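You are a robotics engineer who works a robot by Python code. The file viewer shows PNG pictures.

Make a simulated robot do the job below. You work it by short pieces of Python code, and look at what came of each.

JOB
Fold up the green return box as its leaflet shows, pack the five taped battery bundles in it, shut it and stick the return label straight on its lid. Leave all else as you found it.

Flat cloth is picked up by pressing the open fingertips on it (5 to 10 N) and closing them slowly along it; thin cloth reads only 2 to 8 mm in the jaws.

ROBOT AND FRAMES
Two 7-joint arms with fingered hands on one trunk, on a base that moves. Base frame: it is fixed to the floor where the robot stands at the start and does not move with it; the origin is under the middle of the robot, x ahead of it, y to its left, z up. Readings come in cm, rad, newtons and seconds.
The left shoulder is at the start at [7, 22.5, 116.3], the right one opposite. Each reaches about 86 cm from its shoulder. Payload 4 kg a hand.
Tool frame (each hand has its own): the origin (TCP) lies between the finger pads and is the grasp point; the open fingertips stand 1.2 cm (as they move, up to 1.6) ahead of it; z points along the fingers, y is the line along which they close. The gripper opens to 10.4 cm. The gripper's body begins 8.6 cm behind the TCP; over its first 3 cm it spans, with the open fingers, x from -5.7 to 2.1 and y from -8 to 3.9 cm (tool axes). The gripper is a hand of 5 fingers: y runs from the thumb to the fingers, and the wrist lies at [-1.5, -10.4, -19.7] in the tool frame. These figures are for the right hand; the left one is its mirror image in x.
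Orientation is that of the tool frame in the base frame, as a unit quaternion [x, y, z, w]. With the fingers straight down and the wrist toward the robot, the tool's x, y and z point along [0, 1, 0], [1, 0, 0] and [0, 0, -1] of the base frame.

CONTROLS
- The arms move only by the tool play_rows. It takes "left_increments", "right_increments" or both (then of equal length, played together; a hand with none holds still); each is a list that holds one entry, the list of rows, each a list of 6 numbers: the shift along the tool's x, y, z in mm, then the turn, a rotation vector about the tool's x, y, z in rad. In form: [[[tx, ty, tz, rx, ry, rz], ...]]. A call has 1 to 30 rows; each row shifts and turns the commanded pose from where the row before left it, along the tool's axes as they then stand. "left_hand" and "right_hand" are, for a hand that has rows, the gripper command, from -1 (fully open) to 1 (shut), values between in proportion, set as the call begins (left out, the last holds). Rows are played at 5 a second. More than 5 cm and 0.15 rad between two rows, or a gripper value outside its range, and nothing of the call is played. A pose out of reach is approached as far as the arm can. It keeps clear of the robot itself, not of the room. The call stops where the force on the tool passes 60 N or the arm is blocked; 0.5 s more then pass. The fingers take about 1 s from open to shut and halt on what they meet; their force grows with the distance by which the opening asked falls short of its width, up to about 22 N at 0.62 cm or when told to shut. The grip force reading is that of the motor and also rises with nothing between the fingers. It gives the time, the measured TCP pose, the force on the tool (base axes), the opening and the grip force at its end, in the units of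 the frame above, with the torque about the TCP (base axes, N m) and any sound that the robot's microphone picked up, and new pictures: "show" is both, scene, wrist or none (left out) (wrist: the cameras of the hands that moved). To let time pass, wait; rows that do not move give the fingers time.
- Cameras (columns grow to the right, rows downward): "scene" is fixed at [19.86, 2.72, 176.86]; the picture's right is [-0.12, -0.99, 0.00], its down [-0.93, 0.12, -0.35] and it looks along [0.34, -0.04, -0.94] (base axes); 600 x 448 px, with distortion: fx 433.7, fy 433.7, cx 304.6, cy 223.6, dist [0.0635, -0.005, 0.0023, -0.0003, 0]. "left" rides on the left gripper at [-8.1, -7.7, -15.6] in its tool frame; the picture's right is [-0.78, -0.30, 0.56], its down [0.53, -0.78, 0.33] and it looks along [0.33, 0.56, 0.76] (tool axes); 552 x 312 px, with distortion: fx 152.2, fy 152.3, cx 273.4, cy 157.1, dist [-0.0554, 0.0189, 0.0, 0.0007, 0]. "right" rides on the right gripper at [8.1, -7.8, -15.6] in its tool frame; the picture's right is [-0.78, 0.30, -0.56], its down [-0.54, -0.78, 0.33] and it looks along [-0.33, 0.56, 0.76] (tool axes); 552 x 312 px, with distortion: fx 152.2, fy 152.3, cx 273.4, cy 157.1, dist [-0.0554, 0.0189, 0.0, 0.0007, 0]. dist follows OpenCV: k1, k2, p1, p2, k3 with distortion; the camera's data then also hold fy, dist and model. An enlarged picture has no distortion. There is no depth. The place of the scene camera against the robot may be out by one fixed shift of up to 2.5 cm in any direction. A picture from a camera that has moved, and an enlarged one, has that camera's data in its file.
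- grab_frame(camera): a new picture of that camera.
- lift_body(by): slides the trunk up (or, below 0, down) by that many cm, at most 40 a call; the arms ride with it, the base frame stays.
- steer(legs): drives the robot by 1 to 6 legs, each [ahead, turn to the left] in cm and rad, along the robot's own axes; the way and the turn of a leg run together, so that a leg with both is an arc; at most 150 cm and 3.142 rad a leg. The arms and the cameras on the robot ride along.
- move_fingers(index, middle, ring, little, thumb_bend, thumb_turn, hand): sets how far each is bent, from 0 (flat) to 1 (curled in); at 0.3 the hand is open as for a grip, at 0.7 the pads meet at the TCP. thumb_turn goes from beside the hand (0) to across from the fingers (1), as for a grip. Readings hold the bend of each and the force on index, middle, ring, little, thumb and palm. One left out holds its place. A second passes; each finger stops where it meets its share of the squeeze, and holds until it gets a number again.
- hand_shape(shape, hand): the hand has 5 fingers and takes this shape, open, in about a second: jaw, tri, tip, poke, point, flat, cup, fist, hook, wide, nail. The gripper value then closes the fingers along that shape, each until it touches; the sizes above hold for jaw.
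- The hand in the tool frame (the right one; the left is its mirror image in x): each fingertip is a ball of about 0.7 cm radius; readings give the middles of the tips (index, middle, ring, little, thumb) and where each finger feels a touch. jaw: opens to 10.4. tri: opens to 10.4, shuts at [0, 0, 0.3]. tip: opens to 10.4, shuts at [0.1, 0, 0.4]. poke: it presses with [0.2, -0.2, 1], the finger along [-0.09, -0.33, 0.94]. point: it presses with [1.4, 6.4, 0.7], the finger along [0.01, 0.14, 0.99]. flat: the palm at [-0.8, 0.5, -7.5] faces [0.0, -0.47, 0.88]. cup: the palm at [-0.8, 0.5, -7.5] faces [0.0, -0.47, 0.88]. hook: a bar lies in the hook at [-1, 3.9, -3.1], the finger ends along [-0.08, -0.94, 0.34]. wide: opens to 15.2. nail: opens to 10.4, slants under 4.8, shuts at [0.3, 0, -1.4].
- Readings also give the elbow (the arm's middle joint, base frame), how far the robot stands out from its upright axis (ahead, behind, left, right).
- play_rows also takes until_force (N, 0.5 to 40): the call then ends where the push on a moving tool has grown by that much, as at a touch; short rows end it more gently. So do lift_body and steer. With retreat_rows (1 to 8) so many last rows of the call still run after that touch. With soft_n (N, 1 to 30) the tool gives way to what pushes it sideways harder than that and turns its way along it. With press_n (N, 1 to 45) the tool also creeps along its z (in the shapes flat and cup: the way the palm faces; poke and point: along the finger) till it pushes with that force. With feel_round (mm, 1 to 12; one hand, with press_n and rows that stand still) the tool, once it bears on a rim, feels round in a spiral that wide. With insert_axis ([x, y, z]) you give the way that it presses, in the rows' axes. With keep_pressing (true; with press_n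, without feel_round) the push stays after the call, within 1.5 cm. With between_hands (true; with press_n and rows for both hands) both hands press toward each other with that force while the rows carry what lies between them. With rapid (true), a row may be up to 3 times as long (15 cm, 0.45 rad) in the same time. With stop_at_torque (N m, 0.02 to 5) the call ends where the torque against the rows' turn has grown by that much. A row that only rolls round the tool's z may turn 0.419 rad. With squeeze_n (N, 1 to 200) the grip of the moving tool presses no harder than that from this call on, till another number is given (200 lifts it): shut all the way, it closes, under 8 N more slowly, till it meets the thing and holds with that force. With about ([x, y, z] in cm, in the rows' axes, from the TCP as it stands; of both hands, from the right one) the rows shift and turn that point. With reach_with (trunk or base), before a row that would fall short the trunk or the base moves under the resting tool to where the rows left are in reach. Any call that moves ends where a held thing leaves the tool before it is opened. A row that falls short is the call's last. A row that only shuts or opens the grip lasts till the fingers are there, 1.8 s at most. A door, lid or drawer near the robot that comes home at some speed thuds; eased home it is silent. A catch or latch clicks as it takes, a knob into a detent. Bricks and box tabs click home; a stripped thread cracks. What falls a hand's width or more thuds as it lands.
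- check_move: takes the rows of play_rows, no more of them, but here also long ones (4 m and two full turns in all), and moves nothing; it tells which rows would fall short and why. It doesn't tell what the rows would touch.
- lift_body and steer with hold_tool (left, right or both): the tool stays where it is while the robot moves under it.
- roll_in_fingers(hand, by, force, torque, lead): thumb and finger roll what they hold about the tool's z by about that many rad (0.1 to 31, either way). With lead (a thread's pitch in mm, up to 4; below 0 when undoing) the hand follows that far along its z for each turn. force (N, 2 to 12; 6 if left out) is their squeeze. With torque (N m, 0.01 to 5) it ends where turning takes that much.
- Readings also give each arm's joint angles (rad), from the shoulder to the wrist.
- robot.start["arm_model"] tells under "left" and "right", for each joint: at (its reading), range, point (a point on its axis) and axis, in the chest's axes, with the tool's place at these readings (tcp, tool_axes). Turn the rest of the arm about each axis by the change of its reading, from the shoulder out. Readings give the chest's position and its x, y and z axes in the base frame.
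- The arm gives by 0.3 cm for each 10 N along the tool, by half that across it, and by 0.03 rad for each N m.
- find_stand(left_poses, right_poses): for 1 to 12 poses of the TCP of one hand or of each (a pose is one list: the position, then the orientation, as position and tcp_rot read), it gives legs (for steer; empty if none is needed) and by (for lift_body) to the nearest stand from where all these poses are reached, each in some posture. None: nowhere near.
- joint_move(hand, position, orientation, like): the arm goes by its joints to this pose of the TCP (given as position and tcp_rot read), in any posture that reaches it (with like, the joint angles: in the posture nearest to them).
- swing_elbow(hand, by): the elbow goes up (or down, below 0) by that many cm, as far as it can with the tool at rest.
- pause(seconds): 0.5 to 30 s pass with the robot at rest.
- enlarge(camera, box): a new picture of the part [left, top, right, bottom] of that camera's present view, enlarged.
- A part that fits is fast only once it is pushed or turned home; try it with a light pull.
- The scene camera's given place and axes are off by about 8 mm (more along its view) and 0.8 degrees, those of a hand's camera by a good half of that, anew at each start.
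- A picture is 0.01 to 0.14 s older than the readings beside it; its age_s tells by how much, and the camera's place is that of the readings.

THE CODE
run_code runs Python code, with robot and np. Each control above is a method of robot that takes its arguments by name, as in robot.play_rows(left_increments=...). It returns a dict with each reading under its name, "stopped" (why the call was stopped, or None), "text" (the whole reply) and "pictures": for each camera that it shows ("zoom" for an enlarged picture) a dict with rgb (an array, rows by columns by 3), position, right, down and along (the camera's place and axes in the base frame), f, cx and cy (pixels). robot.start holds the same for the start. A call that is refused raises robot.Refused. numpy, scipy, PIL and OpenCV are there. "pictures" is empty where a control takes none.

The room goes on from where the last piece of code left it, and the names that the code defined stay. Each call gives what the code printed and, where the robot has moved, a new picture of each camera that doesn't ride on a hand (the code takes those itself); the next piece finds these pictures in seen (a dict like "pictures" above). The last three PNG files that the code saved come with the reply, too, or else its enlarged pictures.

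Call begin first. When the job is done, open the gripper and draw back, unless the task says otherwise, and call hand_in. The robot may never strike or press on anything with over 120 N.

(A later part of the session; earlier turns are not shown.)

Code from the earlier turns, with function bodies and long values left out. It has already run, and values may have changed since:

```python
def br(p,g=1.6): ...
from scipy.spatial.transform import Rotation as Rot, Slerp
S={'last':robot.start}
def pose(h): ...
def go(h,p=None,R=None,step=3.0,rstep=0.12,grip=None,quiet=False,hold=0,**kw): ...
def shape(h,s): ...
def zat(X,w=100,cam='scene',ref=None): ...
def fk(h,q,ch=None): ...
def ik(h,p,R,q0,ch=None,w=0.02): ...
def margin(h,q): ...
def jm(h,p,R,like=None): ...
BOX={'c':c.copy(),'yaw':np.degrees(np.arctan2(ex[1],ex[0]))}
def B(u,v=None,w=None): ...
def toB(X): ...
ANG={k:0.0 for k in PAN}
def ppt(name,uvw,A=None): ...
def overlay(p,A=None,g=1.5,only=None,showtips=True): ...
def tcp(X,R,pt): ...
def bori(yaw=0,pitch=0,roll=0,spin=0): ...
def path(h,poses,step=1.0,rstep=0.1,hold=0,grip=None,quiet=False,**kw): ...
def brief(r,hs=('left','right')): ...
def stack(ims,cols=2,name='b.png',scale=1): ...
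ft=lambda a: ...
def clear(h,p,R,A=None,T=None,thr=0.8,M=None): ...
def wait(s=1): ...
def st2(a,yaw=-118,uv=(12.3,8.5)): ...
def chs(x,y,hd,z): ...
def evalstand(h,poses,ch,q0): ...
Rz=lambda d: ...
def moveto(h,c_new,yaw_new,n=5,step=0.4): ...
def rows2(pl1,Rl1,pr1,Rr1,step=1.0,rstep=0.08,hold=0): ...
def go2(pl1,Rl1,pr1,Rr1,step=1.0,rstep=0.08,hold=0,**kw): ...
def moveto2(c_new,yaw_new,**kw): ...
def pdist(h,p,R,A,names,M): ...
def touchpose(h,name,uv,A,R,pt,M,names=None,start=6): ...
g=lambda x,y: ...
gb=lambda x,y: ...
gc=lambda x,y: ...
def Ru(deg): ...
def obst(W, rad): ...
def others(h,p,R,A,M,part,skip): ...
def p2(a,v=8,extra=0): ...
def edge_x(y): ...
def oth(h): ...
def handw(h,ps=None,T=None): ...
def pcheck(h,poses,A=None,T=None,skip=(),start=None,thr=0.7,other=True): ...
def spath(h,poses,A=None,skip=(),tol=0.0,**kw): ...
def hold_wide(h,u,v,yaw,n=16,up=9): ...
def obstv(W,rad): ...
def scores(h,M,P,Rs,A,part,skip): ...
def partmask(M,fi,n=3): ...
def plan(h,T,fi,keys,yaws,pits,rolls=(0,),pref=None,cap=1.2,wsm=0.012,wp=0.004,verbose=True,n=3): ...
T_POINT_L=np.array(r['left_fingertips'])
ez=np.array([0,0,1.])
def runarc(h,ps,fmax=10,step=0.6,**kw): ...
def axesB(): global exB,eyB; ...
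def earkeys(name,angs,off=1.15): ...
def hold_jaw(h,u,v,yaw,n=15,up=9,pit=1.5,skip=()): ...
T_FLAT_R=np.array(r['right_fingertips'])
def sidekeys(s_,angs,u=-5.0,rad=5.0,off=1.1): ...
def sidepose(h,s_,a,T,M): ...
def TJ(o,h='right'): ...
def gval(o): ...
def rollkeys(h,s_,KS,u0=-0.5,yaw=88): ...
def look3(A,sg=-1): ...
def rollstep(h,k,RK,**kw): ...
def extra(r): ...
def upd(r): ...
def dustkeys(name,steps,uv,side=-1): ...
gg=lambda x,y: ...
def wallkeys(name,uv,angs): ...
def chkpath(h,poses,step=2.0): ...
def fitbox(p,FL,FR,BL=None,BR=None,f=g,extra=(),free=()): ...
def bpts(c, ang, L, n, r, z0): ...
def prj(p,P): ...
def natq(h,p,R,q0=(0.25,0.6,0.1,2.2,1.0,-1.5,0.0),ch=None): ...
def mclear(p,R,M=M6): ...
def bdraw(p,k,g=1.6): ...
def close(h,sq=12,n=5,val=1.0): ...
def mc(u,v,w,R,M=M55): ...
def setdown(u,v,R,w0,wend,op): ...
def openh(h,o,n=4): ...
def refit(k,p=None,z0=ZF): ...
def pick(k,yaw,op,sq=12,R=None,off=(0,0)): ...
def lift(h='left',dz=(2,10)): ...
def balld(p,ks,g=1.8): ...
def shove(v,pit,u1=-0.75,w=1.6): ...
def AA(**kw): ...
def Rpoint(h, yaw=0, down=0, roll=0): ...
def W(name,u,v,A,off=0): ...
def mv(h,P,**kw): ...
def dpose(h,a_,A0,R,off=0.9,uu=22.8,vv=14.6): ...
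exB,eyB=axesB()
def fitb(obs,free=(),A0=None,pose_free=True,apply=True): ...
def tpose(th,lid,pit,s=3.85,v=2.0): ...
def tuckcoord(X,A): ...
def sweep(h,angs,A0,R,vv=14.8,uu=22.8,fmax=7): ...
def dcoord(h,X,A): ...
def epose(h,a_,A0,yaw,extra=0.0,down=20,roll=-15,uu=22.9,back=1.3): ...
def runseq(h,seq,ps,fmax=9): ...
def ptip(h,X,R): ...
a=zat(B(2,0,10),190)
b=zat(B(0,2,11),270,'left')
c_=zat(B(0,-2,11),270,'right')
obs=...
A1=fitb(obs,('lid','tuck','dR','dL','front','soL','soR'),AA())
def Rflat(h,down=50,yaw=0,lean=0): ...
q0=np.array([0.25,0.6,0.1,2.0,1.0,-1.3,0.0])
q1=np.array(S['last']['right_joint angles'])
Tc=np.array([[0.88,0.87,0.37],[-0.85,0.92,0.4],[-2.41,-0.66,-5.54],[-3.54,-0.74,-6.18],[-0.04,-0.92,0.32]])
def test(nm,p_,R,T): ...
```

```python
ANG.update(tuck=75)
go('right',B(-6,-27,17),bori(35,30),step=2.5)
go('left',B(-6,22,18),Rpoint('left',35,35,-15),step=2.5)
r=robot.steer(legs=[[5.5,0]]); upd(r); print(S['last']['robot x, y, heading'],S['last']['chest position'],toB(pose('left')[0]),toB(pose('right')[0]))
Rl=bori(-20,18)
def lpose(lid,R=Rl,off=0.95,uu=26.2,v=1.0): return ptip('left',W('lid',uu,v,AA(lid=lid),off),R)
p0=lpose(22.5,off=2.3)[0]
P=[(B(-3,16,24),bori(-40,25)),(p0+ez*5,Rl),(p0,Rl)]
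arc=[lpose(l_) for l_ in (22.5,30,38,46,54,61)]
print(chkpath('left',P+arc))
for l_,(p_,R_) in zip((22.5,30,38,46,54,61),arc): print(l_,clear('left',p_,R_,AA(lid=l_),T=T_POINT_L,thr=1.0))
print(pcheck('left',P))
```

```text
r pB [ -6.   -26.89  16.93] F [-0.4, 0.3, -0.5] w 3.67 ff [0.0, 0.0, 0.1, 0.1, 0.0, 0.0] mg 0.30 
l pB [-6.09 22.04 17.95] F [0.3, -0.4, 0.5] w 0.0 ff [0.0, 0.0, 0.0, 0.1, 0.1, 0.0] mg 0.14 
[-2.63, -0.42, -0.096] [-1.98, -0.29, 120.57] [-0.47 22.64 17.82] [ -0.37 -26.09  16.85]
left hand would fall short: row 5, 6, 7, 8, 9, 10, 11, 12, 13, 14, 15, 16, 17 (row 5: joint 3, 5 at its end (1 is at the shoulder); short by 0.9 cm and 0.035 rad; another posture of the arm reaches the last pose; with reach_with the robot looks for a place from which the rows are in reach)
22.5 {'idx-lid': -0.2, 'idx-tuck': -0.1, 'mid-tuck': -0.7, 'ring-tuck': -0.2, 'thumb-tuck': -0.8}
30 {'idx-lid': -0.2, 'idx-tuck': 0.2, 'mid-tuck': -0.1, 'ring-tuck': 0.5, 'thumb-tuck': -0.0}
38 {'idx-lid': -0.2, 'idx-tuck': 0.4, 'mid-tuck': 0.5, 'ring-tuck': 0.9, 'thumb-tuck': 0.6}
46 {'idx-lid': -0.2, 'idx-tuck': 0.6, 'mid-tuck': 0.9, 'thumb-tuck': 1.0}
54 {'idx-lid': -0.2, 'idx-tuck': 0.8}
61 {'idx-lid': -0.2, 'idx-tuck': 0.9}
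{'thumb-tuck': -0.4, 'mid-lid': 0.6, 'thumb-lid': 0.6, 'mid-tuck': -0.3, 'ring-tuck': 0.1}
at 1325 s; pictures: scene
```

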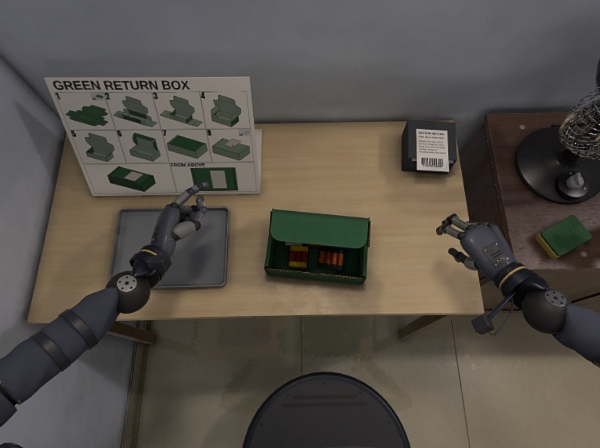

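```python
print(S['last']['left_joint angles'],S['last']['left_elbow'],S['last']['right_joint angles'],S['last']['right_elbow'])
qn=np.array([0.6,0.4,-0.6,2.0,0.4,-1.5,0.4])
for yaw,pit,uu in ((-20,8,27.0),(-20,0,27.0),(-35,8,27.0),(-10,10,27.2)):
    R=bori(yaw,pit); out=[]
    for l_ in (22.5,35,61):
        p_,_=lpose(l_,R,uu=uu); q,e=ik('left',p_,R,qn)
        out.append((round(float(margin('left',q).min()),2),round(float(e),1),{k:v for k,v in clear('left',p_,R,AA(lid=l_),T=T_POINT_L,thr=0.8).items() if k[:3]!='idx'}))
    print(yaw,pit,uu,out)
```

```text
[0.834, 1.311, -1.34, 1.972, 2.719, 0.269, -0.419] [17.74, 51.93, 113.89] [0.675, 1.391, -1.185, 2.21, -0.089, -0.365, 1.358] [4.91, -55.66, 115.11]
-20 8 27.0 [(0.38, 0.0, {}), (0.3, 0.0, {}), (0.21, 0.0, {})]
-20 0 27.0 [(0.33, 0.0, {}), (0.33, 0.0, {}), (0.26, 0.0, {})]
-35 8 27.0 [(0.48, 0.0, {}), (0.4, 0.0, {}), (0.3, 0.0, {})]
-10 10 27.2 [(0.34, 0.0, {}), (0.26, 0.0, {}), (0.18, 0.0, {})]
at 1325 s; pictures: none, as the robot has not moved
```

```python
def renat(h,p_=None,R_=None,q=(0.3,0.6,-0.2,2.1,0.9,-1.3,0.1)):
    if p_ is None: p_,R_=pose(h)
    q0=np.array(S['last'][h+'_joint angles']); q1,e=ik(h,np.array(p_,float),R_,np.array(q))
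    tr=np.array([fk(h,q0+(q1-q0)*s)[0] for s in np.linspace(0,1,9)])
    print(h,np.round(q1,2),round(float(e),2),'swing',np.round(tr.min(0)),np.round(tr.max(0)))
    return q1
pl,Rl_=B(-1,23,20),bori(-40,15); pr,Rr_=B(0,-25,17),bori(45,20)
ql=renat('left',pl,Rl_); qr=renat('right',pr,Rr_)
```

```text
left [ 0.39  0.69 -0.08  1.85  1.24 -1.31 -0.48] 0.0 swing [51.  7. 94.] [ 55.  20. 102.]
right [ 0.06  0.7  -0.02  2.13  1.05 -1.07 -0.26] 0.0 swing [ 45. -28.  93.] [ 49. -26.  95.]
at 1325 s; pictures: none, as the robot has not moved
```

```python
for h in ('left','right'):
    r=robot.swing_elbow(hand=h,by=-18); upd(r)
    print(h,r['stopped'],S['last'][h+'_joint angles'],S['last'][h+'_elbow'])
```

```text
left None [0.745, 1.304, -1.241, 1.97, 2.78, 0.26, -0.499] [17.02, 52.06, 113.29]
right None [-0.148, 0.801, -0.017, 2.21, 0.84, -0.688, -0.014] [-1.25, -46.5, 97.74]
at 1328 s; pictures: scene
```

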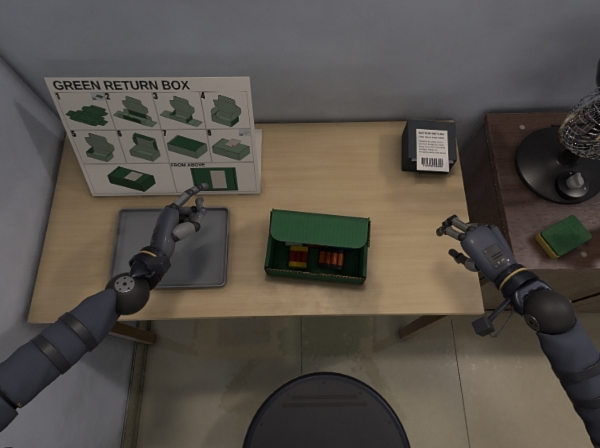

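```python
def jswing(h,q1):
    q0=np.array(S['last'][h+'_joint angles']); out={}
    for s in np.linspace(0,1,15):
        p_,R_=fk(h,q0+(q1-q0)*s)[:2]
        d=pcheck(h,[(p_,R_)],start=(p_,R_),thr=6)
        for k,v in d.items(): out[k]=min(out.get(k,9),v)
    return out
ql=renat('left'); print(jswing('left',ql))
pl,Rl_=B(-4,27,19),bori(-35,20)
ql2=renat('left',pl,Rl_); print(jswing('left',ql2))
```

```text
left [ 0.01  0.41  0.18  1.97  0.96 -0.88  0.51] 0.0 swing [51.  4. 94.] [ 55.  19. 105.]
{}
left [ 0.18  0.7   0.13  1.9   1.3  -1.23 -0.56] 0.0 swing [51.  9. 94.] [ 55.  24. 103.]
{}
at 1328 s; pictures: none, as the robot has not moved
```

```python
jm('left',pl,Rl_,like=[float(x) for x in ql2])
Rl=bori(-30,6)
p0=lpose(22.5,Rl,off=2.3,uu=27.0)[0]
P=[(B(-3,16,25),bori(-35,10)),(p0+ez*5,Rl),(p0,Rl)]
mv('left',P,step=2.5)
ls=(22.5,30,38,46,54,61)
arc=[lpose(l_,Rl,uu=26.9) for l_ in ls]
print(chkpath('left',arc))
runseq('left',ls,arc,fmax=6)
A=AA(lid=61)
a=zat(B(0,0,10),190); b=zat(B(-2,0,9),300,'left'); c_=zat(B(0,-2,9),270,'right')
stack([overlay(a,A),overlay(b,A),overlay(c_,A)],cols=3)
```

```text
l pB [-3.96 26.95 18.99] F [0.8, 0.1, -0.1] w 0.0 ff [0.0, 0.0, 0.0, 0.0, 0.0, 0.0] mg 0.61 
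[0.176, 0.717, 0.12, 1.899, 1.314, -1.211, -0.557] [15.24, 42.74, 96.53] [-2.49, -0.23, 120.52]
l pB [-0.42  5.38 19.04] F [-0.1, -0.6, 0.4] w 0.0 ff [0.0, 0.1, 0.1, 0.0, 0.1, 0.0] mg 0.53 
every row is in reach
22.5 F uvw [-0.5 -0.3 -0.3] [0.0, 0.0, 0.0, 0.1, 0.0, 0.0] other [-0.7  0.3  0.5] None
30 F uvw [0.6 0.6 1.4] [0.6, 0.0, 0.0, 0.0, 0.0, 0.0] other [ 0.  -0.2  0.2] None
38 F uvw [ 0.  -0.2  0.3] [1.2, 0.0, 0.0, 0.0, 0.0, 0.1] other [ 0.1 -0.3 -0.6] None
46 F uvw [ 2.1 -0.4 -0.3] [1.6, 0.0, 0.1, 0.1, 0.1, 0.0] other [ 0.2 -1.1  0.4] None
54 F uvw [ 1.6 -0.   0.3] [1.1, 0.0, 0.0, 0.0, 0.0, 0.1] other [-1.1 -0.   0.9] None
61 F uvw [ 1.3 -0.8  1.2] [1.7, 0.0, 0.1, 0.0, 0.1, 0.1] other [0.6 0.6 0.8] None
at 1343 s; pictures: scene, b.png
```

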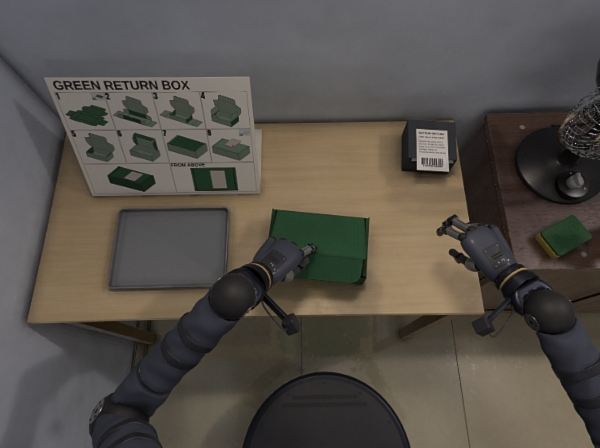

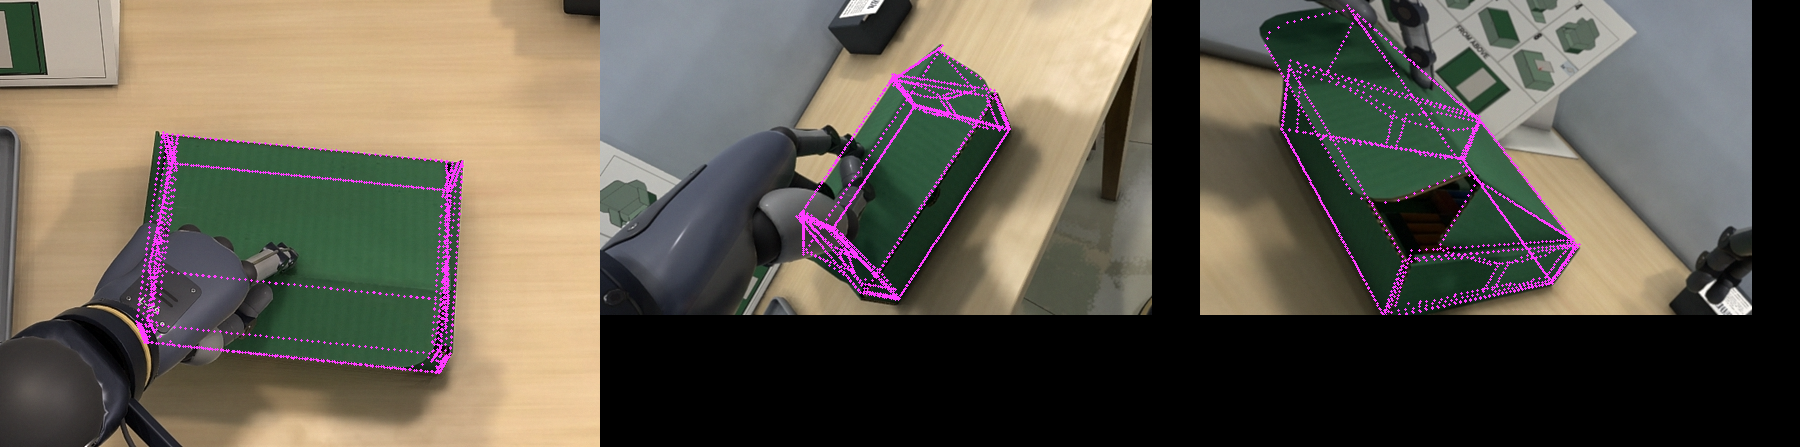

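```python
ANG.update(lid=59)
openh('right',0.3,4)
Rb=bori(93,22,2)
P=[(B(8,-17,15),bori(70,22)),(B(11.3,-4,11),Rb),(B(11.0,-0.5,3.3),Rb)]
mv('right',P,step=2.0)
print(clear('right',B(9.8,-0.5,3.3),Rb,AA(lid=35),thr=1.5))
print(S['last']['right_joint angles'],S['last']['right_elbow'])
a=zat(B(5,0,6),150); c_=zat(B(7,0,5),220,'right')
stack([overlay(a,ANG),overlay(c_,ANG)],cols=2)
```

```text
open: w 0.18 ff [0.0, 0.0, 0.1, 0.1, 0.1, 0.0] F [0.2, 0.0, 0.3]
r pB [11.06 -0.53  3.27] F [0.1, 0.3, -0.4] w 0.18 ff [0.0, 0.0, 0.0, 0.0, 0.0, 0.0] mg 0.31 
{'idx-back': 0.4, 'thumb-back': 0.4, 'idx-lid': 0.4, 'thumb-lid': 0.4}
[0.997, 0.01, -0.62, 0.349, 1.628, -1.216, -1.656] [30.85, -24.86, 103.94]
at 1350 s; pictures: scene, b.png
```

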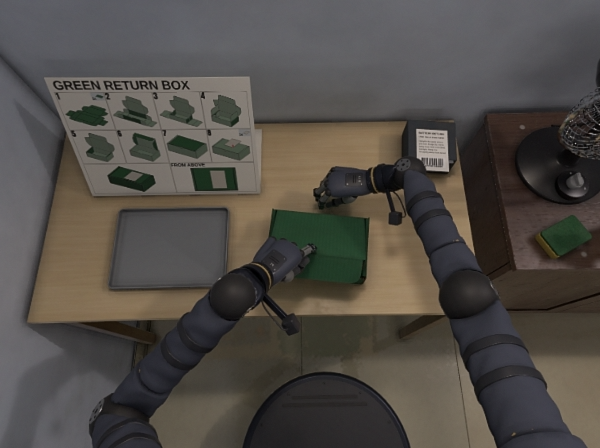

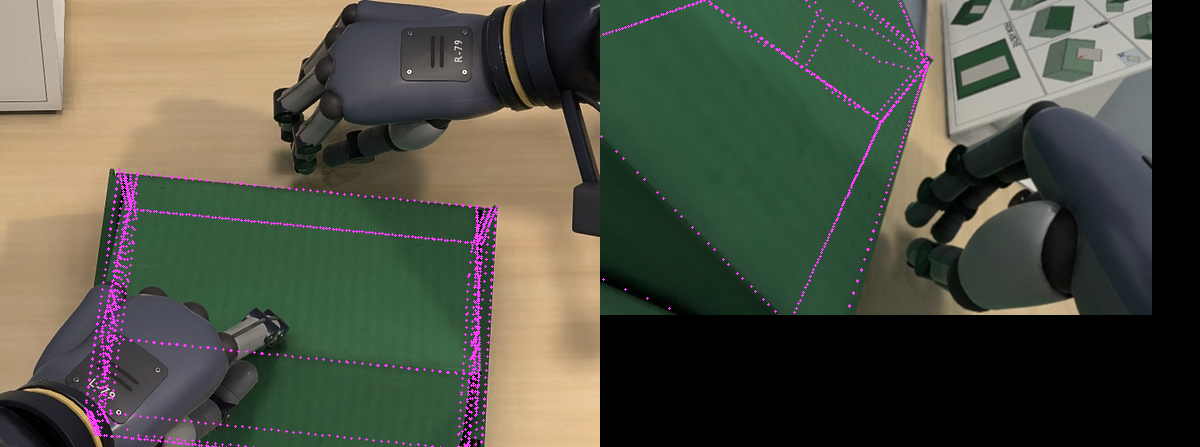

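```python
Rb=bori(86,22,2)
go('right',B(10.4,-1.0,3.6),Rb,step=0.5)
for u_ in np.arange(10.1,8.7,-0.15):
    r=path('right',[(B(u_,-1.0,3.6),Rb)],step=0.15,quiet=True)
    ff=S['last']['right_finger forces']; print(round(u_,2),np.round(toB(pose('right')[0]),2),ff)
    if max(ff)>0.35: break
brief(S['last'],('right',))
a=zat(B(5,0,6),150); c_=zat(B(7,0,5),220,'right')
stack([overlay(a,ANG),overlay(c_,ANG)],cols=2)
```

```text
r pB [10.17 -0.87  3.54] F [0.1, -0.2, 0.7] w 0.18 ff [0.1, 0.0, 0.0, 0.1, 0.1, 0.0] mg 0.55 
10.1 [10.29 -1.06  3.83] [0.0, 0.0, 0.1, 0.0, 0.1, 0.0]
9.95 [ 9.81 -1.11  3.39] [0.1, 0.1, 0.0, 0.0, 0.0, 0.0]
9.8 [ 9.95 -1.02  3.73] [0.0, 0.0, 0.0, 0.0, 0.0, 0.1]
9.65 [ 9.59 -0.8   3.47] [0.0, 0.0, 0.0, 0.0, 0.1, 0.0]
9.5 [ 9.56 -1.17  3.71] [0.1, 0.0, 0.0, 0.1, 0.0, 0.0]
9.35 [ 9.37 -1.03  3.62] [0.1, 0.0, 0.0, 0.0, 0.0, 0.0]
9.2 [ 9.24 -0.82  3.74] [0.0, 0.0, 0.1, 0.0, 0.0, 0.0]
9.05 [ 9.03 -1.15  3.44] [0.0, 0.0, 0.1, 0.0, 0.0, 0.0]
8.9 [ 8.82 -0.93  3.52] [0.0, 0.0, 0.0, 0.1, 0.0, 0.0]
8.75 [ 8.72 -1.07  3.6 ] [0.0, 0.0, 0.0, 0.1, 0.0, 0.1]
r pB [ 8.72 -1.07  3.6 ] F [0.3, 0.2, 0.9] w 0.18 ff [0.0, 0.0, 0.0, 0.1, 0.0, 0.1] mg 0.59
at 1359 s; pictures: scene, b.png
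```

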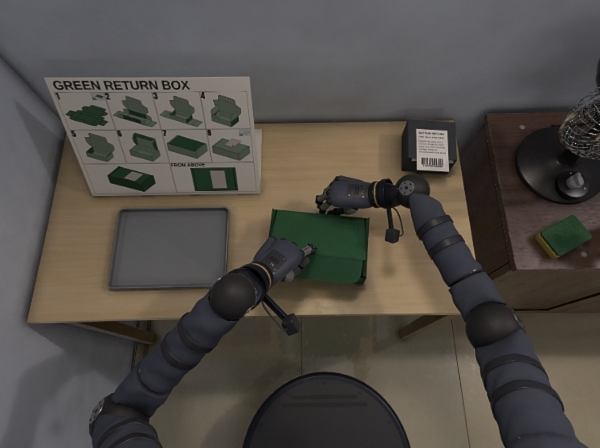

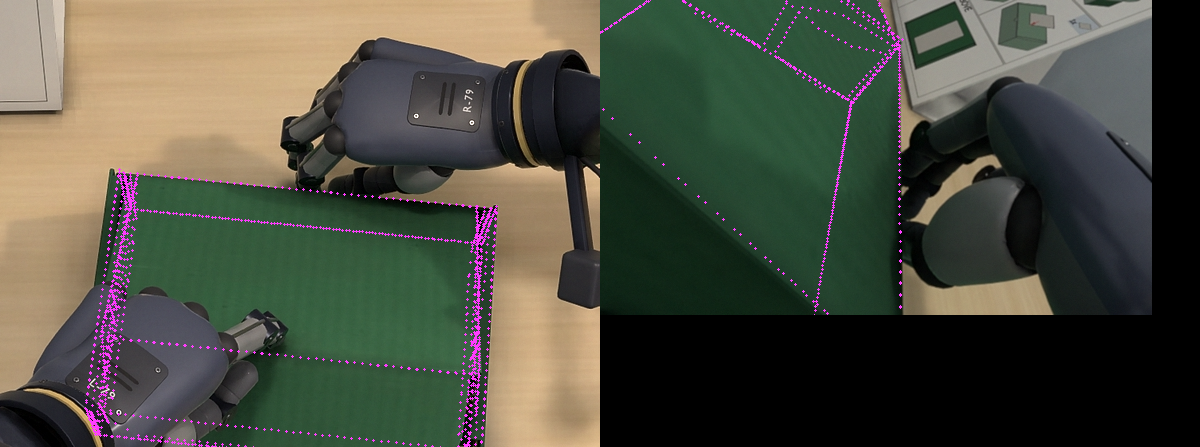

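```python
for u_ in np.arange(8.6,7.9,-0.12):
    r=path('right',[(B(u_,-1.0,3.6),Rb)],step=0.15,quiet=True)
    ff=S['last']['right_finger forces']; print(round(u_,2),np.round(toB(pose('right')[0]),2),ff,S['last']['right_contact_force'])
    if max(ff)>0.35: break
brief(S['last'],('right',))
# left hand lets the lid up slowly
ls=(54,47,40,33)
arc=[lpose(l_,Rl,uu=26.9) for l_ in ls]
runseq('left',ls,arc,fmax=6)
p_,R_=pose('left'); go('left',p_+ez*5+eyB*1,R_,step=2)
a=zat(B(0,0,10),190); b=zat(B(-2,0,9),300,'left'); c_=zat(B(2,0,9),330,'right')
A=AA(lid=40)
stack([overlay(a,A),overlay(b,A),overlay(c_,A)],cols=3)
```

```text
8.6 [ 8.84 -0.95  3.73] [0.5, 0.0, 0.1, 0.0, 0.0, 0.0] [1.0, 0.3, 0.4]
r pB [ 8.84 -0.95  3.73] F [1.0, 0.3, 0.4] w 0.18 ff [0.5, 0.0, 0.1, 0.0, 0.0, 0.0] mg 0.59 [[1.74, 1.83, -1.37], None, None, None, None]
54 F uvw [ 0.3 -0.1  0.4] [0.5, 0.1, 0.0, 0.1, 0.1, 0.0] other [ 0.  -0.1  0.2] None
47 F uvw [-0.2  1.2  0. ] [0.0, 0.0, 0.0, 0.1, 0.0, 0.0] other [-0.4 -0.1 -0.2] None
40 F uvw [ 0.5  0.2 -0.4] [0.0, 0.1, 0.1, 0.1, 0.1, 0.1] other [ 0.3 -0.6  1.6] None
33 F uvw [0.9 0.2 0.1] [0.0, 0.0, 0.0, 0.0, 0.0, 0.0] other [-0.1 -1.2  0.2] None
l pB [-3.92  6.31 22.53] F [-0.3, -0.2, -0.5] w 0.01 ff [0.0, 0.0, 0.0, 0.1, 0.0, 0.0] mg 0.37
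at 1366 s; pictures: scene, b.png
```

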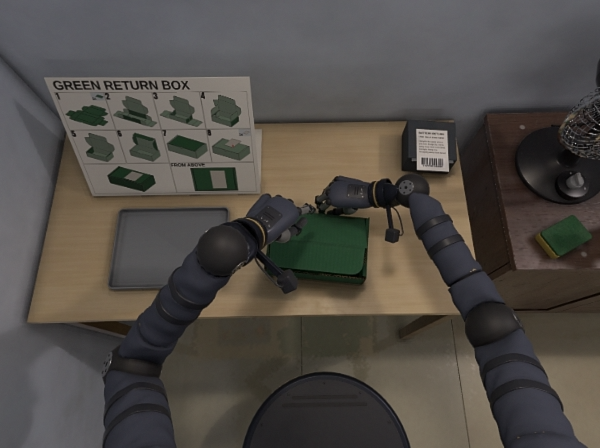

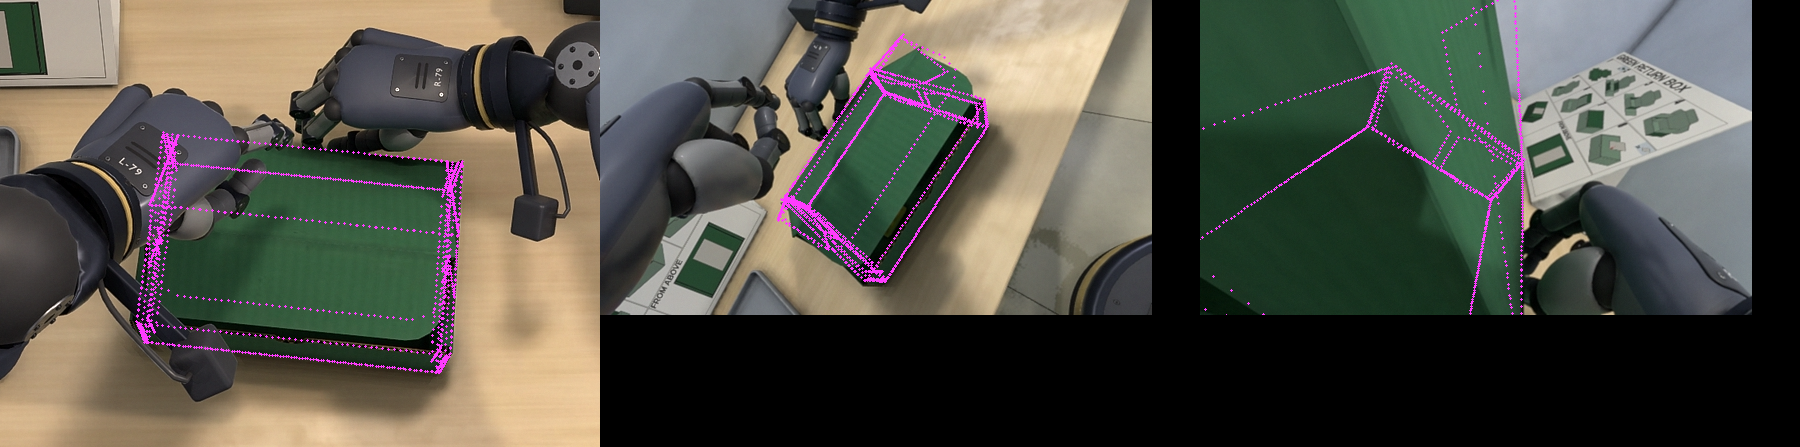

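```python
ANG.update(lid=48)
go('left',B(-6,5,24),bori(-10,15),step=2)
shape('left','tri'); openh('left',4.2,5)
Tl=np.array(S['last']['left_fingertips']); print(Tl)
Fc=(Tl[0]+Tl[1])/2; Th=Tl[4]
def twopt(phi,th,st=3.7,v=0.0,offt=0.9,offf=0.92):
    A=AA(lid=phi,tuck=th)
    Xt=W('tuck',27.8+st,v,A,offt); D=np.linalg.norm((Fc-Th)[1:])
    us=np.linspace(27.8,20,400); Xs=np.array([W('lid',u_,v,A,offf) for u_ in (27.8,20)]); Xs=Xs[0]+np.linspace(0,1,400)[:,None]*(Xs[1]-Xs[0])
    i=np.argmin(abs(np.linalg.norm(Xs-Xt,axis=1)-D)); d=Xs[i]-Xt
    pit=np.degrees(np.arctan2(d[2],d@exB))+np.degrees(np.arctan2((Fc-Th)[2],(Fc-Th)[1]))
    R=bori(0,pit); p_=tcp(Xt,R,Th)
    return (p_,R),A,pit,27.8-us[i]
KEY=[(48,76),(52,82),(56,90),(59,98),(61,104),(64,106),(67,106),(70,106),(72,105)]
for k in KEY:
    (p_,R_),A,pit,df=twopt(*k)
    tip=ppt('tuck',(33.6,0,0),A)[0]
    q,e=ik('left',p_,R_,np.array(S['last']['left_joint angles']))
    print(k,'pit',round(pit),'finger from crease',round(df,1),'tuck tip',np.round(tip[[0,2]],2),'mg',round(float(margin('left',q).min()),2),clear('left',p_,R_,A,thr=0.5))
```

```text
l pB [-6.07  5.01 24.02] F [-1.4, 0.0, -0.7] w 0.01 ff [0.0, 0.0, 0.0, 0.0, 0.0, 0.0] mg 0.15 
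 open: w 4.13 ff [0.0, 0.0, 0.0, 0.0, 0.1, 0.0] F [-0.4, 0.4, 0.2]
[[-0.9   2.8   0.42]
 [ 0.8   2.8   0.45]
 [ 2.5  -0.65 -5.43]
 [ 3.59 -0.85 -6.11]
 [ 0.05 -2.93  0.31]]
(48, 76) pit 8 finger from crease 2.0 tuck tip [-8.15 12.59] mg 0.33 {'idx-lid': -0.2, 'mid-lid': -0.2, 'thumb-tuck': -0.2}
(52, 82) pit 14 finger from crease 2.2 tuck tip [-8.15 11.04] mg 0.37 {'idx-lid': -0.2, 'mid-lid': -0.2, 'thumb-tuck': -0.2}
(56, 90) pit 21 finger from crease 2.5 tuck tip [-7.81  9.46] mg 0.36 {'idx-lid': -0.2, 'mid-lid': -0.2, 'thumb-tuck': -0.2}
(59, 98) pit 25 finger from crease 2.9 tuck tip [-7.23  8.3 ] mg 0.37 {'idx-lid': -0.2, 'mid-lid': -0.2, 'thumb-tuck': -0.2}
(61, 104) pit 28 finger from crease 3.3 tuck tip [-6.71  7.61] mg 0.39 {'idx-lid': -0.2, 'mid-lid': -0.2, 'thumb-tuck': -0.2}
(64, 106) pit 31 finger from crease 3.4 tuck tip [-6.56  6.83] mg 0.4 {'idx-lid': -0.2, 'mid-lid': -0.2, 'ring-lid': 0.5, 'ring-tuck': 0.5, 'thumb-tuck': -0.2}
(67, 106) pit 34 finger from crease 3.4 tuck tip [-6.57  6.11] mg 0.42 {'idx-lid': -0.2, 'mid-lid': -0.2, 'ring-lid': 0.5, 'ring-tuck': 0.5, 'thumb-tuck': -0.2}
(70, 106) pit 37 finger from crease 3.4 tuck tip [-6.55  5.39] mg 0.45 {'thumb-front': 0.3, 'idx-lid': -0.2, 'mid-lid': -0.2, 'ring-lid': 0.5, 'ring-tuck': 0.5, 'thumb-tuck': -0.2}
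(72, 105) pit 39 finger from crease 3.3 tuck tip [-6.61  4.91] mg 0.47 {'thumb-front': -0.2, 'idx-lid': -0.2, 'mid-lid': -0.2, 'thumb-tuck': -0.2}
at 1370 s; pictures: scene
```

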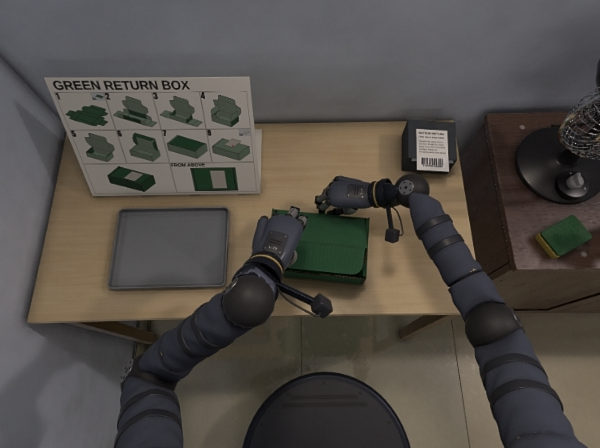

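```python
shape('left','jaw'); openh('left',4.2,5)
Tl=np.array(S['last']['left_fingertips']); print(Tl)
Fc=(Tl[0]+Tl[1])/2; Th=Tl[4]
(p0,R0),A,_,_=twopt(*KEY[0])
pre=p0-R0.apply([0,0,2.5])
mv('left',[(pre+ez*1.5,R0),(pre,R0)],step=1.5)
def run2(keys,**kw):
    for k in keys:
        (p_,R_),A,pit,df=twopt(*k,**kw)
        r=path('left',[(p_,R_)],step=0.3,rstep=0.04,quiet=True)
        L=S['last']; F=np.array(L['left_contact_force']); G=np.array(L['right_contact_force'])
        print(k,'F uvw',np.round([F@exB,F@eyB,F[2]],1),L['left_finger forces'],'w',L['left_grip_width'],'stop hand',np.round([G@exB,G@eyB,G[2]],1),L['right_finger forces'],r['stopped'])
        if np.linalg.norm(F)>14 or r['stopped']: break
    return A
A=run2(KEY[:5])
a=zat(B(0,0,8),170); b=zat(B(-7,-4,8),260,'left'); c_=zat(B(-7,-8,8),200,'right')
stack([overlay(a,A),overlay(b,A),overlay(c_,A),br(a),br(b,2.2),br(c_,2.2)],cols=3)
```

```text
open: w 4.23 ff [0.1, 0.0, 0.0, 0.1, 0.0, 0.0] F [-0.8, 0.4, -0.6]
[[-0.55  2.79  0.35]
 [ 1.12  2.86  0.42]
 [ 2.83  2.9   0.02]
 [ 4.27  3.11 -1.25]
 [ 0.06 -2.91  0.26]]
l pB [-4.38 -0.13 17.41] F [-0.2, 0.2, -1.0] w 4.23 ff [0.1, 0.0, 0.0, 0.1, 0.1, 0.0] mg 0.26 
(48, 76) F uvw [-0.2  0.6  1. ] [0.0, 0.0, 0.0, 0.0, 0.6, 0.1] w 4.24 stop hand [-0.2 -0.3  0.4] [0.1, 0.0, 0.1, 0.0, 0.0, 0.0] None
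(52, 82) F uvw [-0.2 -0.1  1.2] [0.1, 0.0, 0.0, 0.0, 1.4, 0.0] w 4.27 stop hand [ 0.1 -0.3 -0.2] [0.1, 0.0, 0.0, 0.0, 0.0, 0.0] None
(56, 90) F uvw [-2.5 -0.4  0.5] [0.0, 0.1, 0.0, 0.1, 2.3, 0.1] w 4.26 stop hand [-0.5 -0.3 -0.2] [0.9, 0.0, 0.1, 0.0, 0.1, 0.0] None
(59, 98) F uvw [-3.6  0.3  1.8] [0.0, 0.0, 0.0, 0.0, 3.1, 0.0] w 4.16 stop hand [ 1.7  0.8 -0.7] [1.3, 0.0, 0.0, 0.1, 0.1, 0.0] None
(61, 104) F uvw [-3.2  0.   2.7] [0.0, 0.1, 0.0, 0.0, 4.0, 0.0] w 4.24 stop hand [ 2.5 -0.1  0.4] [2.3, 0.0, 0.0, 0.1, 0.0, 0.1] None
at 1382 s; pictures: scene, b.png
```

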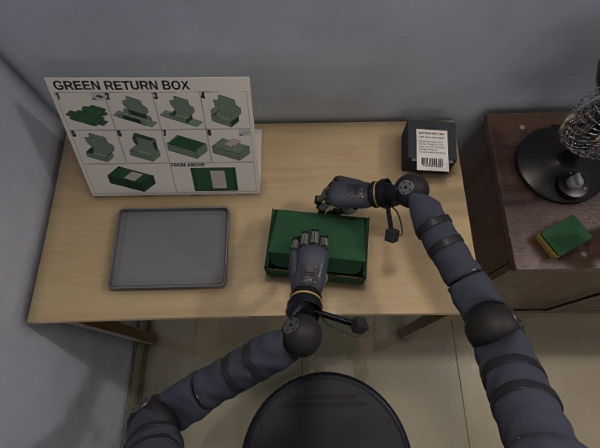

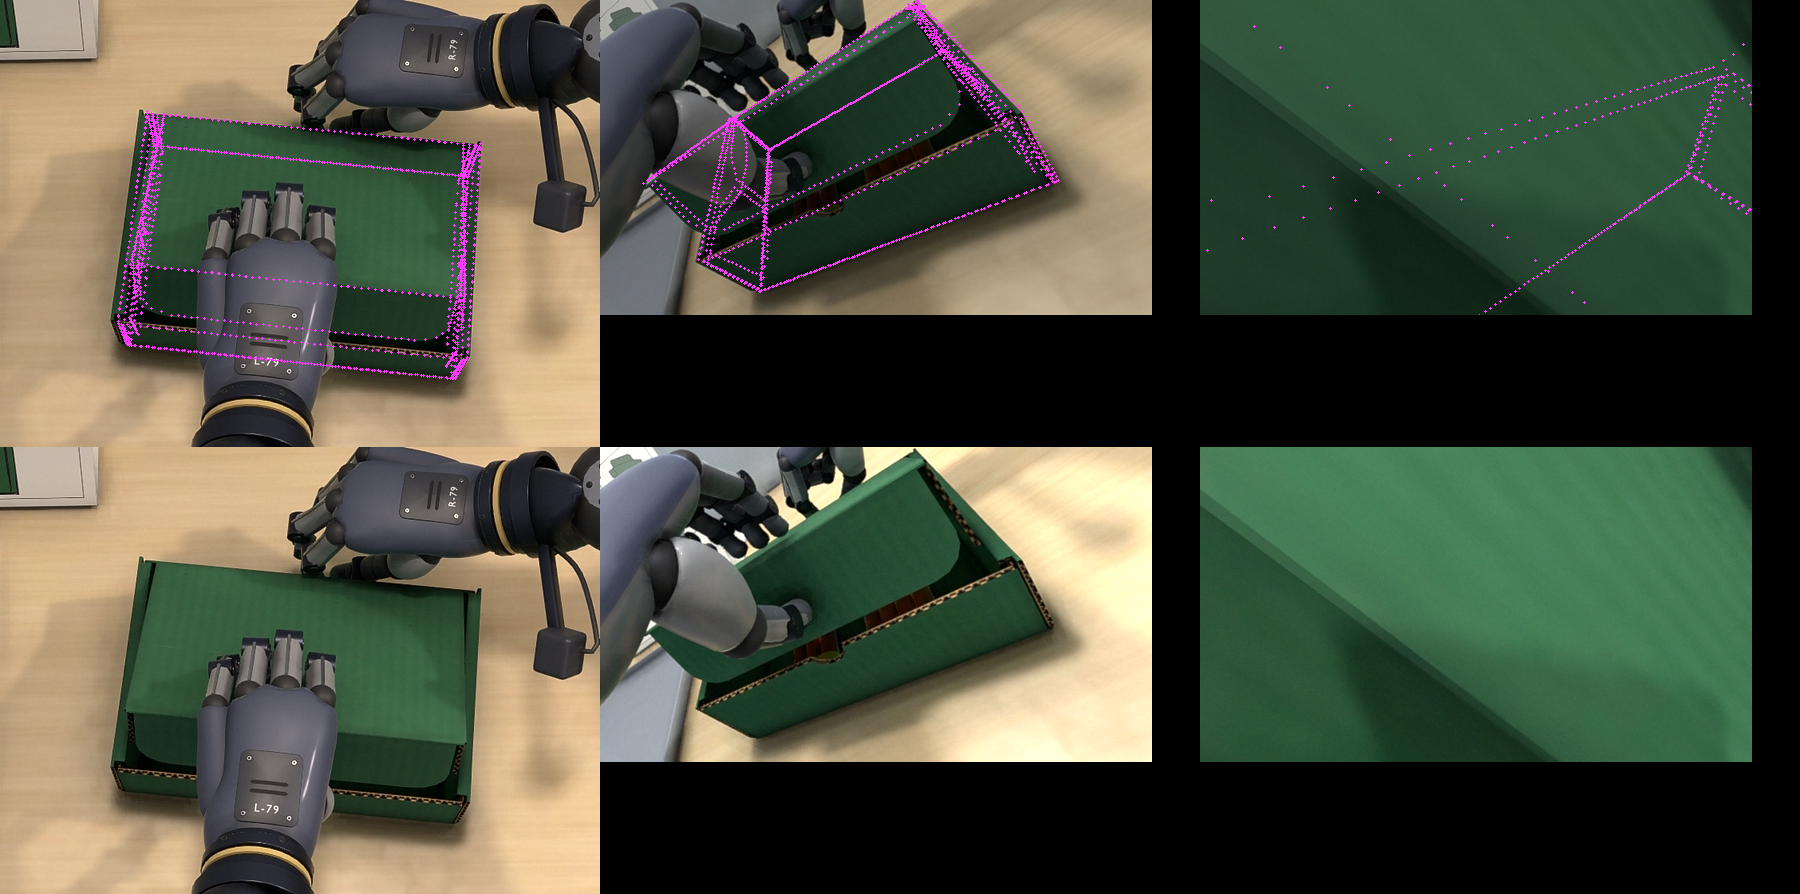

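```python
A=run2([(63,105),(65,105.5),(67,105.5)])
b0=zat(B(-7,-4,7),240,'left'); a0=zat(B(-6,0,7),130)
A=run2([(69,105),(70.5,104.5)])
a=zat(B(-6,0,7),130); b=zat(B(-7,-4,7),240,'left')
stack([br(a0,2),br(b0,2.2),br(a,2),br(b,2.2)],cols=2)
```

```text
(63, 105) F uvw [-2.9  0.7  2.1] [0.0, 0.1, 0.0, 0.1, 3.3, 0.1] w 4.24 stop hand [0.5 0.4 0.3] [1.7, 0.1, 0.0, 0.1, 0.0, 0.0] None
(65, 105.5) F uvw [-1.7  0.9  0.9] [0.0, 0.1, 0.0, 0.1, 2.7, 0.0] w 4.19 stop hand [ 1.5 -0.1  1. ] [1.6, 0.0, 0.0, 0.0, 0.1, 0.1] None
(67, 105.5) F uvw [-2.7  1.2  1.7] [0.1, 0.1, 0.1, 0.0, 3.3, 0.1] w 4.22 stop hand [2.  0.4 0.1] [2.5, 0.0, 0.0, 0.0, 0.0, 0.0] None
(69, 105) F uvw [-2.9  0.9  1.5] [0.0, 0.0, 0.0, 0.1, 2.4, 0.0] w 4.3 stop hand [1.1 0.5 0.6] [1.4, 0.1, 0.1, 0.1, 0.1, 0.0] None
(70.5, 104.5) F uvw [-3.9  0.5  1.3] [0.1, 0.0, 0.0, 0.1, 3.4, 0.0] w 4.24 stop hand [ 2.7 -0.6 -0.2] [2.3, 0.0, 0.1, 0.0, 0.1, 0.1] None
at 1386 s; pictures: scene, b.png
```

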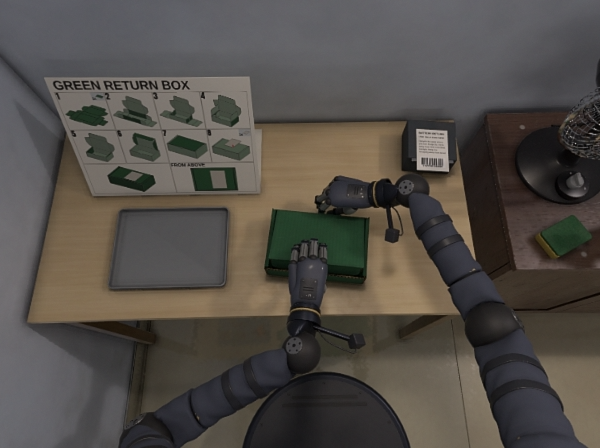

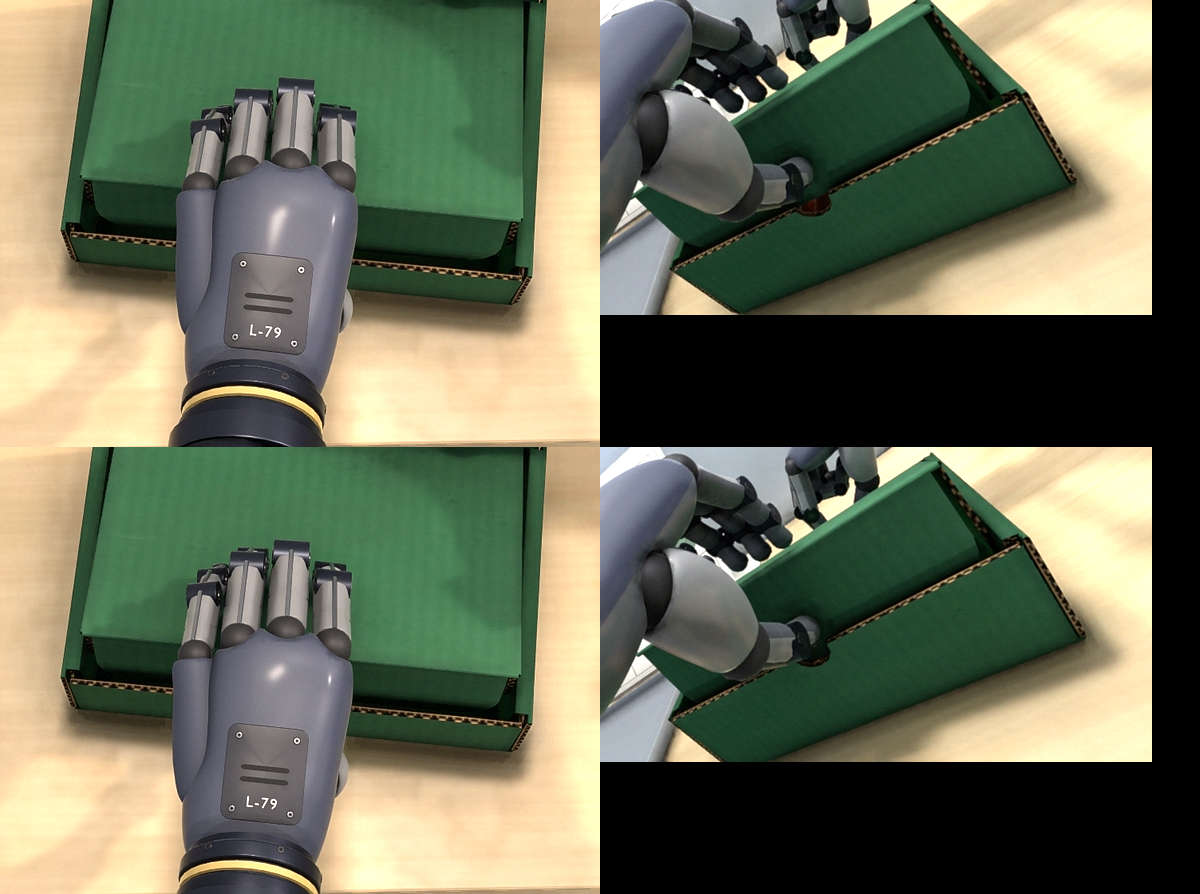

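```python
def fpose(phi,pit,uu=24.5,v=0.3,off=0.92):
    R=bori(0,pit); return (tcp(W('lid',uu,v,AA(lid=phi),off),R,Fc),R)
seq=[(72,34),(73,26),(74.5,18),(77,12),(81,12),(85,12),(88,12)]
ps=[fpose(*k) for k in seq]
print(chkpath('left',ps))
for k,(p_,R_) in zip(seq,ps): print(k,clear('left',p_,R_,AA(lid=k[0],tuck=100 if k[0]<80 else 92),thr=0.6))
runseq('left',seq,ps,fmax=12)
A=AA(lid=88,tuck=91)
a=zat(B(0,0,7),150); b=zat(B(-5,-4,7),240,'left')
stack([br(a,2),br(b,2.2)],cols=2)
```

```text
every row is in reach
(72, 34) {'thumb-front': 0.2, 'idx-lid': -0.2, 'mid-lid': -0.2, 'ring-lid': 0.1, 'thumb-tuck': -0.1}
(73, 26) {'idx-lid': -0.2, 'mid-lid': -0.2, 'ring-lid': 0.1, 'thumb-tuck': 0.4}
(74.5, 18) {'idx-lid': -0.2, 'mid-lid': -0.2, 'ring-lid': 0.1}
(77, 12) {'idx-lid': -0.2, 'mid-lid': -0.2, 'ring-lid': 0.2}
(81, 12) {'idx-lid': -0.2, 'mid-lid': -0.2, 'ring-lid': 0.2}
(85, 12) {'idx-lid': -0.2, 'mid-lid': -0.2, 'ring-lid': 0.2}
(88, 12) {'idx-lid': -0.2, 'mid-lid': -0.2, 'ring-lid': 0.2}
(72, 34) F uvw [-2.  -1.5  1.2] [0.5, 0.1, 0.1, 0.0, 2.2, 0.0] other [ 1.6  0.3 -0.1] None
(73, 26) F uvw [0.9 0.2 3.1] [0.5, 2.0, 0.0, 0.1, 0.0, 0.0] other [ 1.7  0.2 -0.6] None
(74.5, 18) F uvw [ 1.7 -1.2  2.6] [0.0, 2.3, 0.1, 0.0, 0.0, 0.0] other [1.2 0.3 0. ] None
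(77, 12) F uvw [ 1.1 -0.3  1.4] [0.0, 1.6, 0.0, 0.0, 0.1, 0.1] other [ 0.4 -1.1 -0.2] None
(81, 12) F uvw [-0.6 -0.2  1.2] [0.1, 1.3, 0.0, 0.0, 0.0, 0.0] other [ 1.   0.1 -1. ] None
(85, 12) F uvw [-1.  -0.2  2. ] [0.0, 2.0, 0.0, 0.1, 0.0, 0.1] other [0.7 0.5 0.8] None
(88, 12) F uvw [-1.5 -0.   1.9] [0.0, 0.9, 0.0, 0.1, 0.0, 0.1] other [0.9 0.4 0.4] None
at 1393 s; pictures: scene, b.png
```

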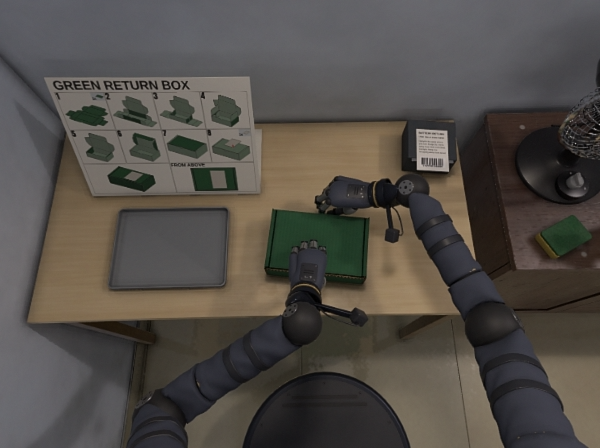

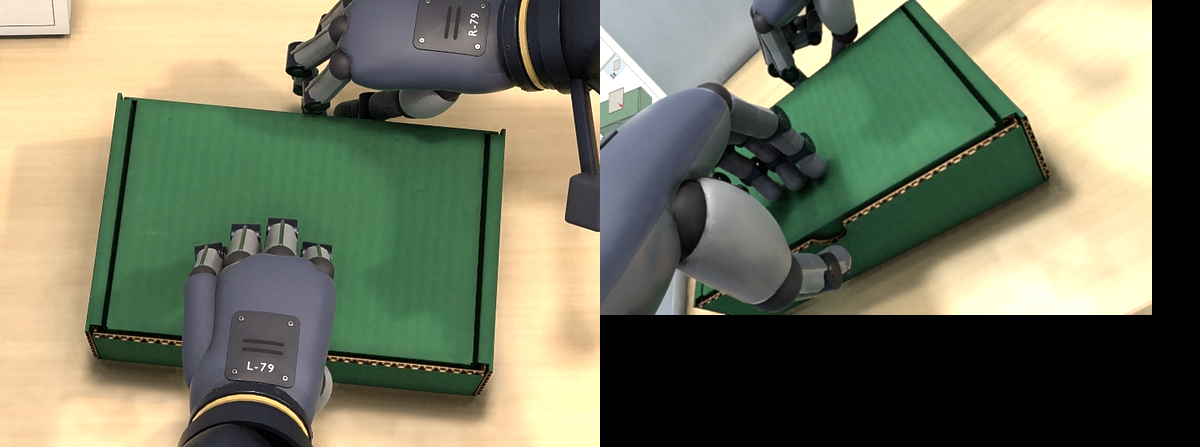

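```python
for phi in (89,90,91,92,93,94,95):
    p_,R_=fpose(phi,12)
    r=path('left',[(p_,R_)],step=0.15,quiet=True,hold=1)
    L=S['last']; print(phi,np.round(toB(pose('left')[0]),2),L['left_contact_force'],L['left_finger forces'],[l for l in L['text'].split('\n') if 'sound' in l.lower() or 'heard' in l.lower()])
    if L['left_contact_force'][2]>8: break
b0=zat(B(-5,-4,7),240,'left')
wait(2)
p_,R_=pose('left')
go('left',p_+ez*1.5,R_,step=0.25)
go('left',p_+ez*5,R_,step=1.0)
wait(2)
a=zat(B(0,0,7),150); b=zat(B(-5,-4,7),240,'left'); c_=zat(B(-2,-6,6),300,'right')
stack([br(b0,2),br(b,2),br(a,1.6),overlay(c_,AA(lid=90,tuck=90,dR=89,dL=89))],cols=2)
```

```text
89 [-6.64  0.09  7.25] [0.8, -0.2, 2.0] [0.0, 1.8, 0.1, 0.0, 0.0, 0.0] []
90 [-6.5  -0.16  6.96] [-0.1, -0.2, 0.5] [0.0, 1.7, 0.0, 0.1, 0.0, 0.0] []
91 [-6.47 -0.04  6.91] [-0.3, -1.0, 2.5] [0.1, 2.4, 0.1, 0.0, 0.1, 0.0] []
92 [-6.57  0.1   6.77] [0.2, -0.4, 6.0] [2.7, 3.4, 0.0, 0.0, 0.1, 0.0] []
93 [-6.52  0.1   6.75] [-0.5, 0.2, 13.5] [4.4, 9.3, 0.0, 0.0, 0.0, 0.0] []
l pB [-6.56 -0.02  7.57] F [0.1, 0.7, 0.7] w 4.2 ff [0.0, 0.1, 0.0, 0.0, 0.0, 0.1] mg 0.44 
l pB [-6.66  0.1  11.97] F [-0.2, -0.3, -1.0] w 4.2 ff [0.1, 0.0, 0.0, 0.0, 0.0, 0.0] mg 0.35
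at 1404 s; pictures: scene, b.png
```

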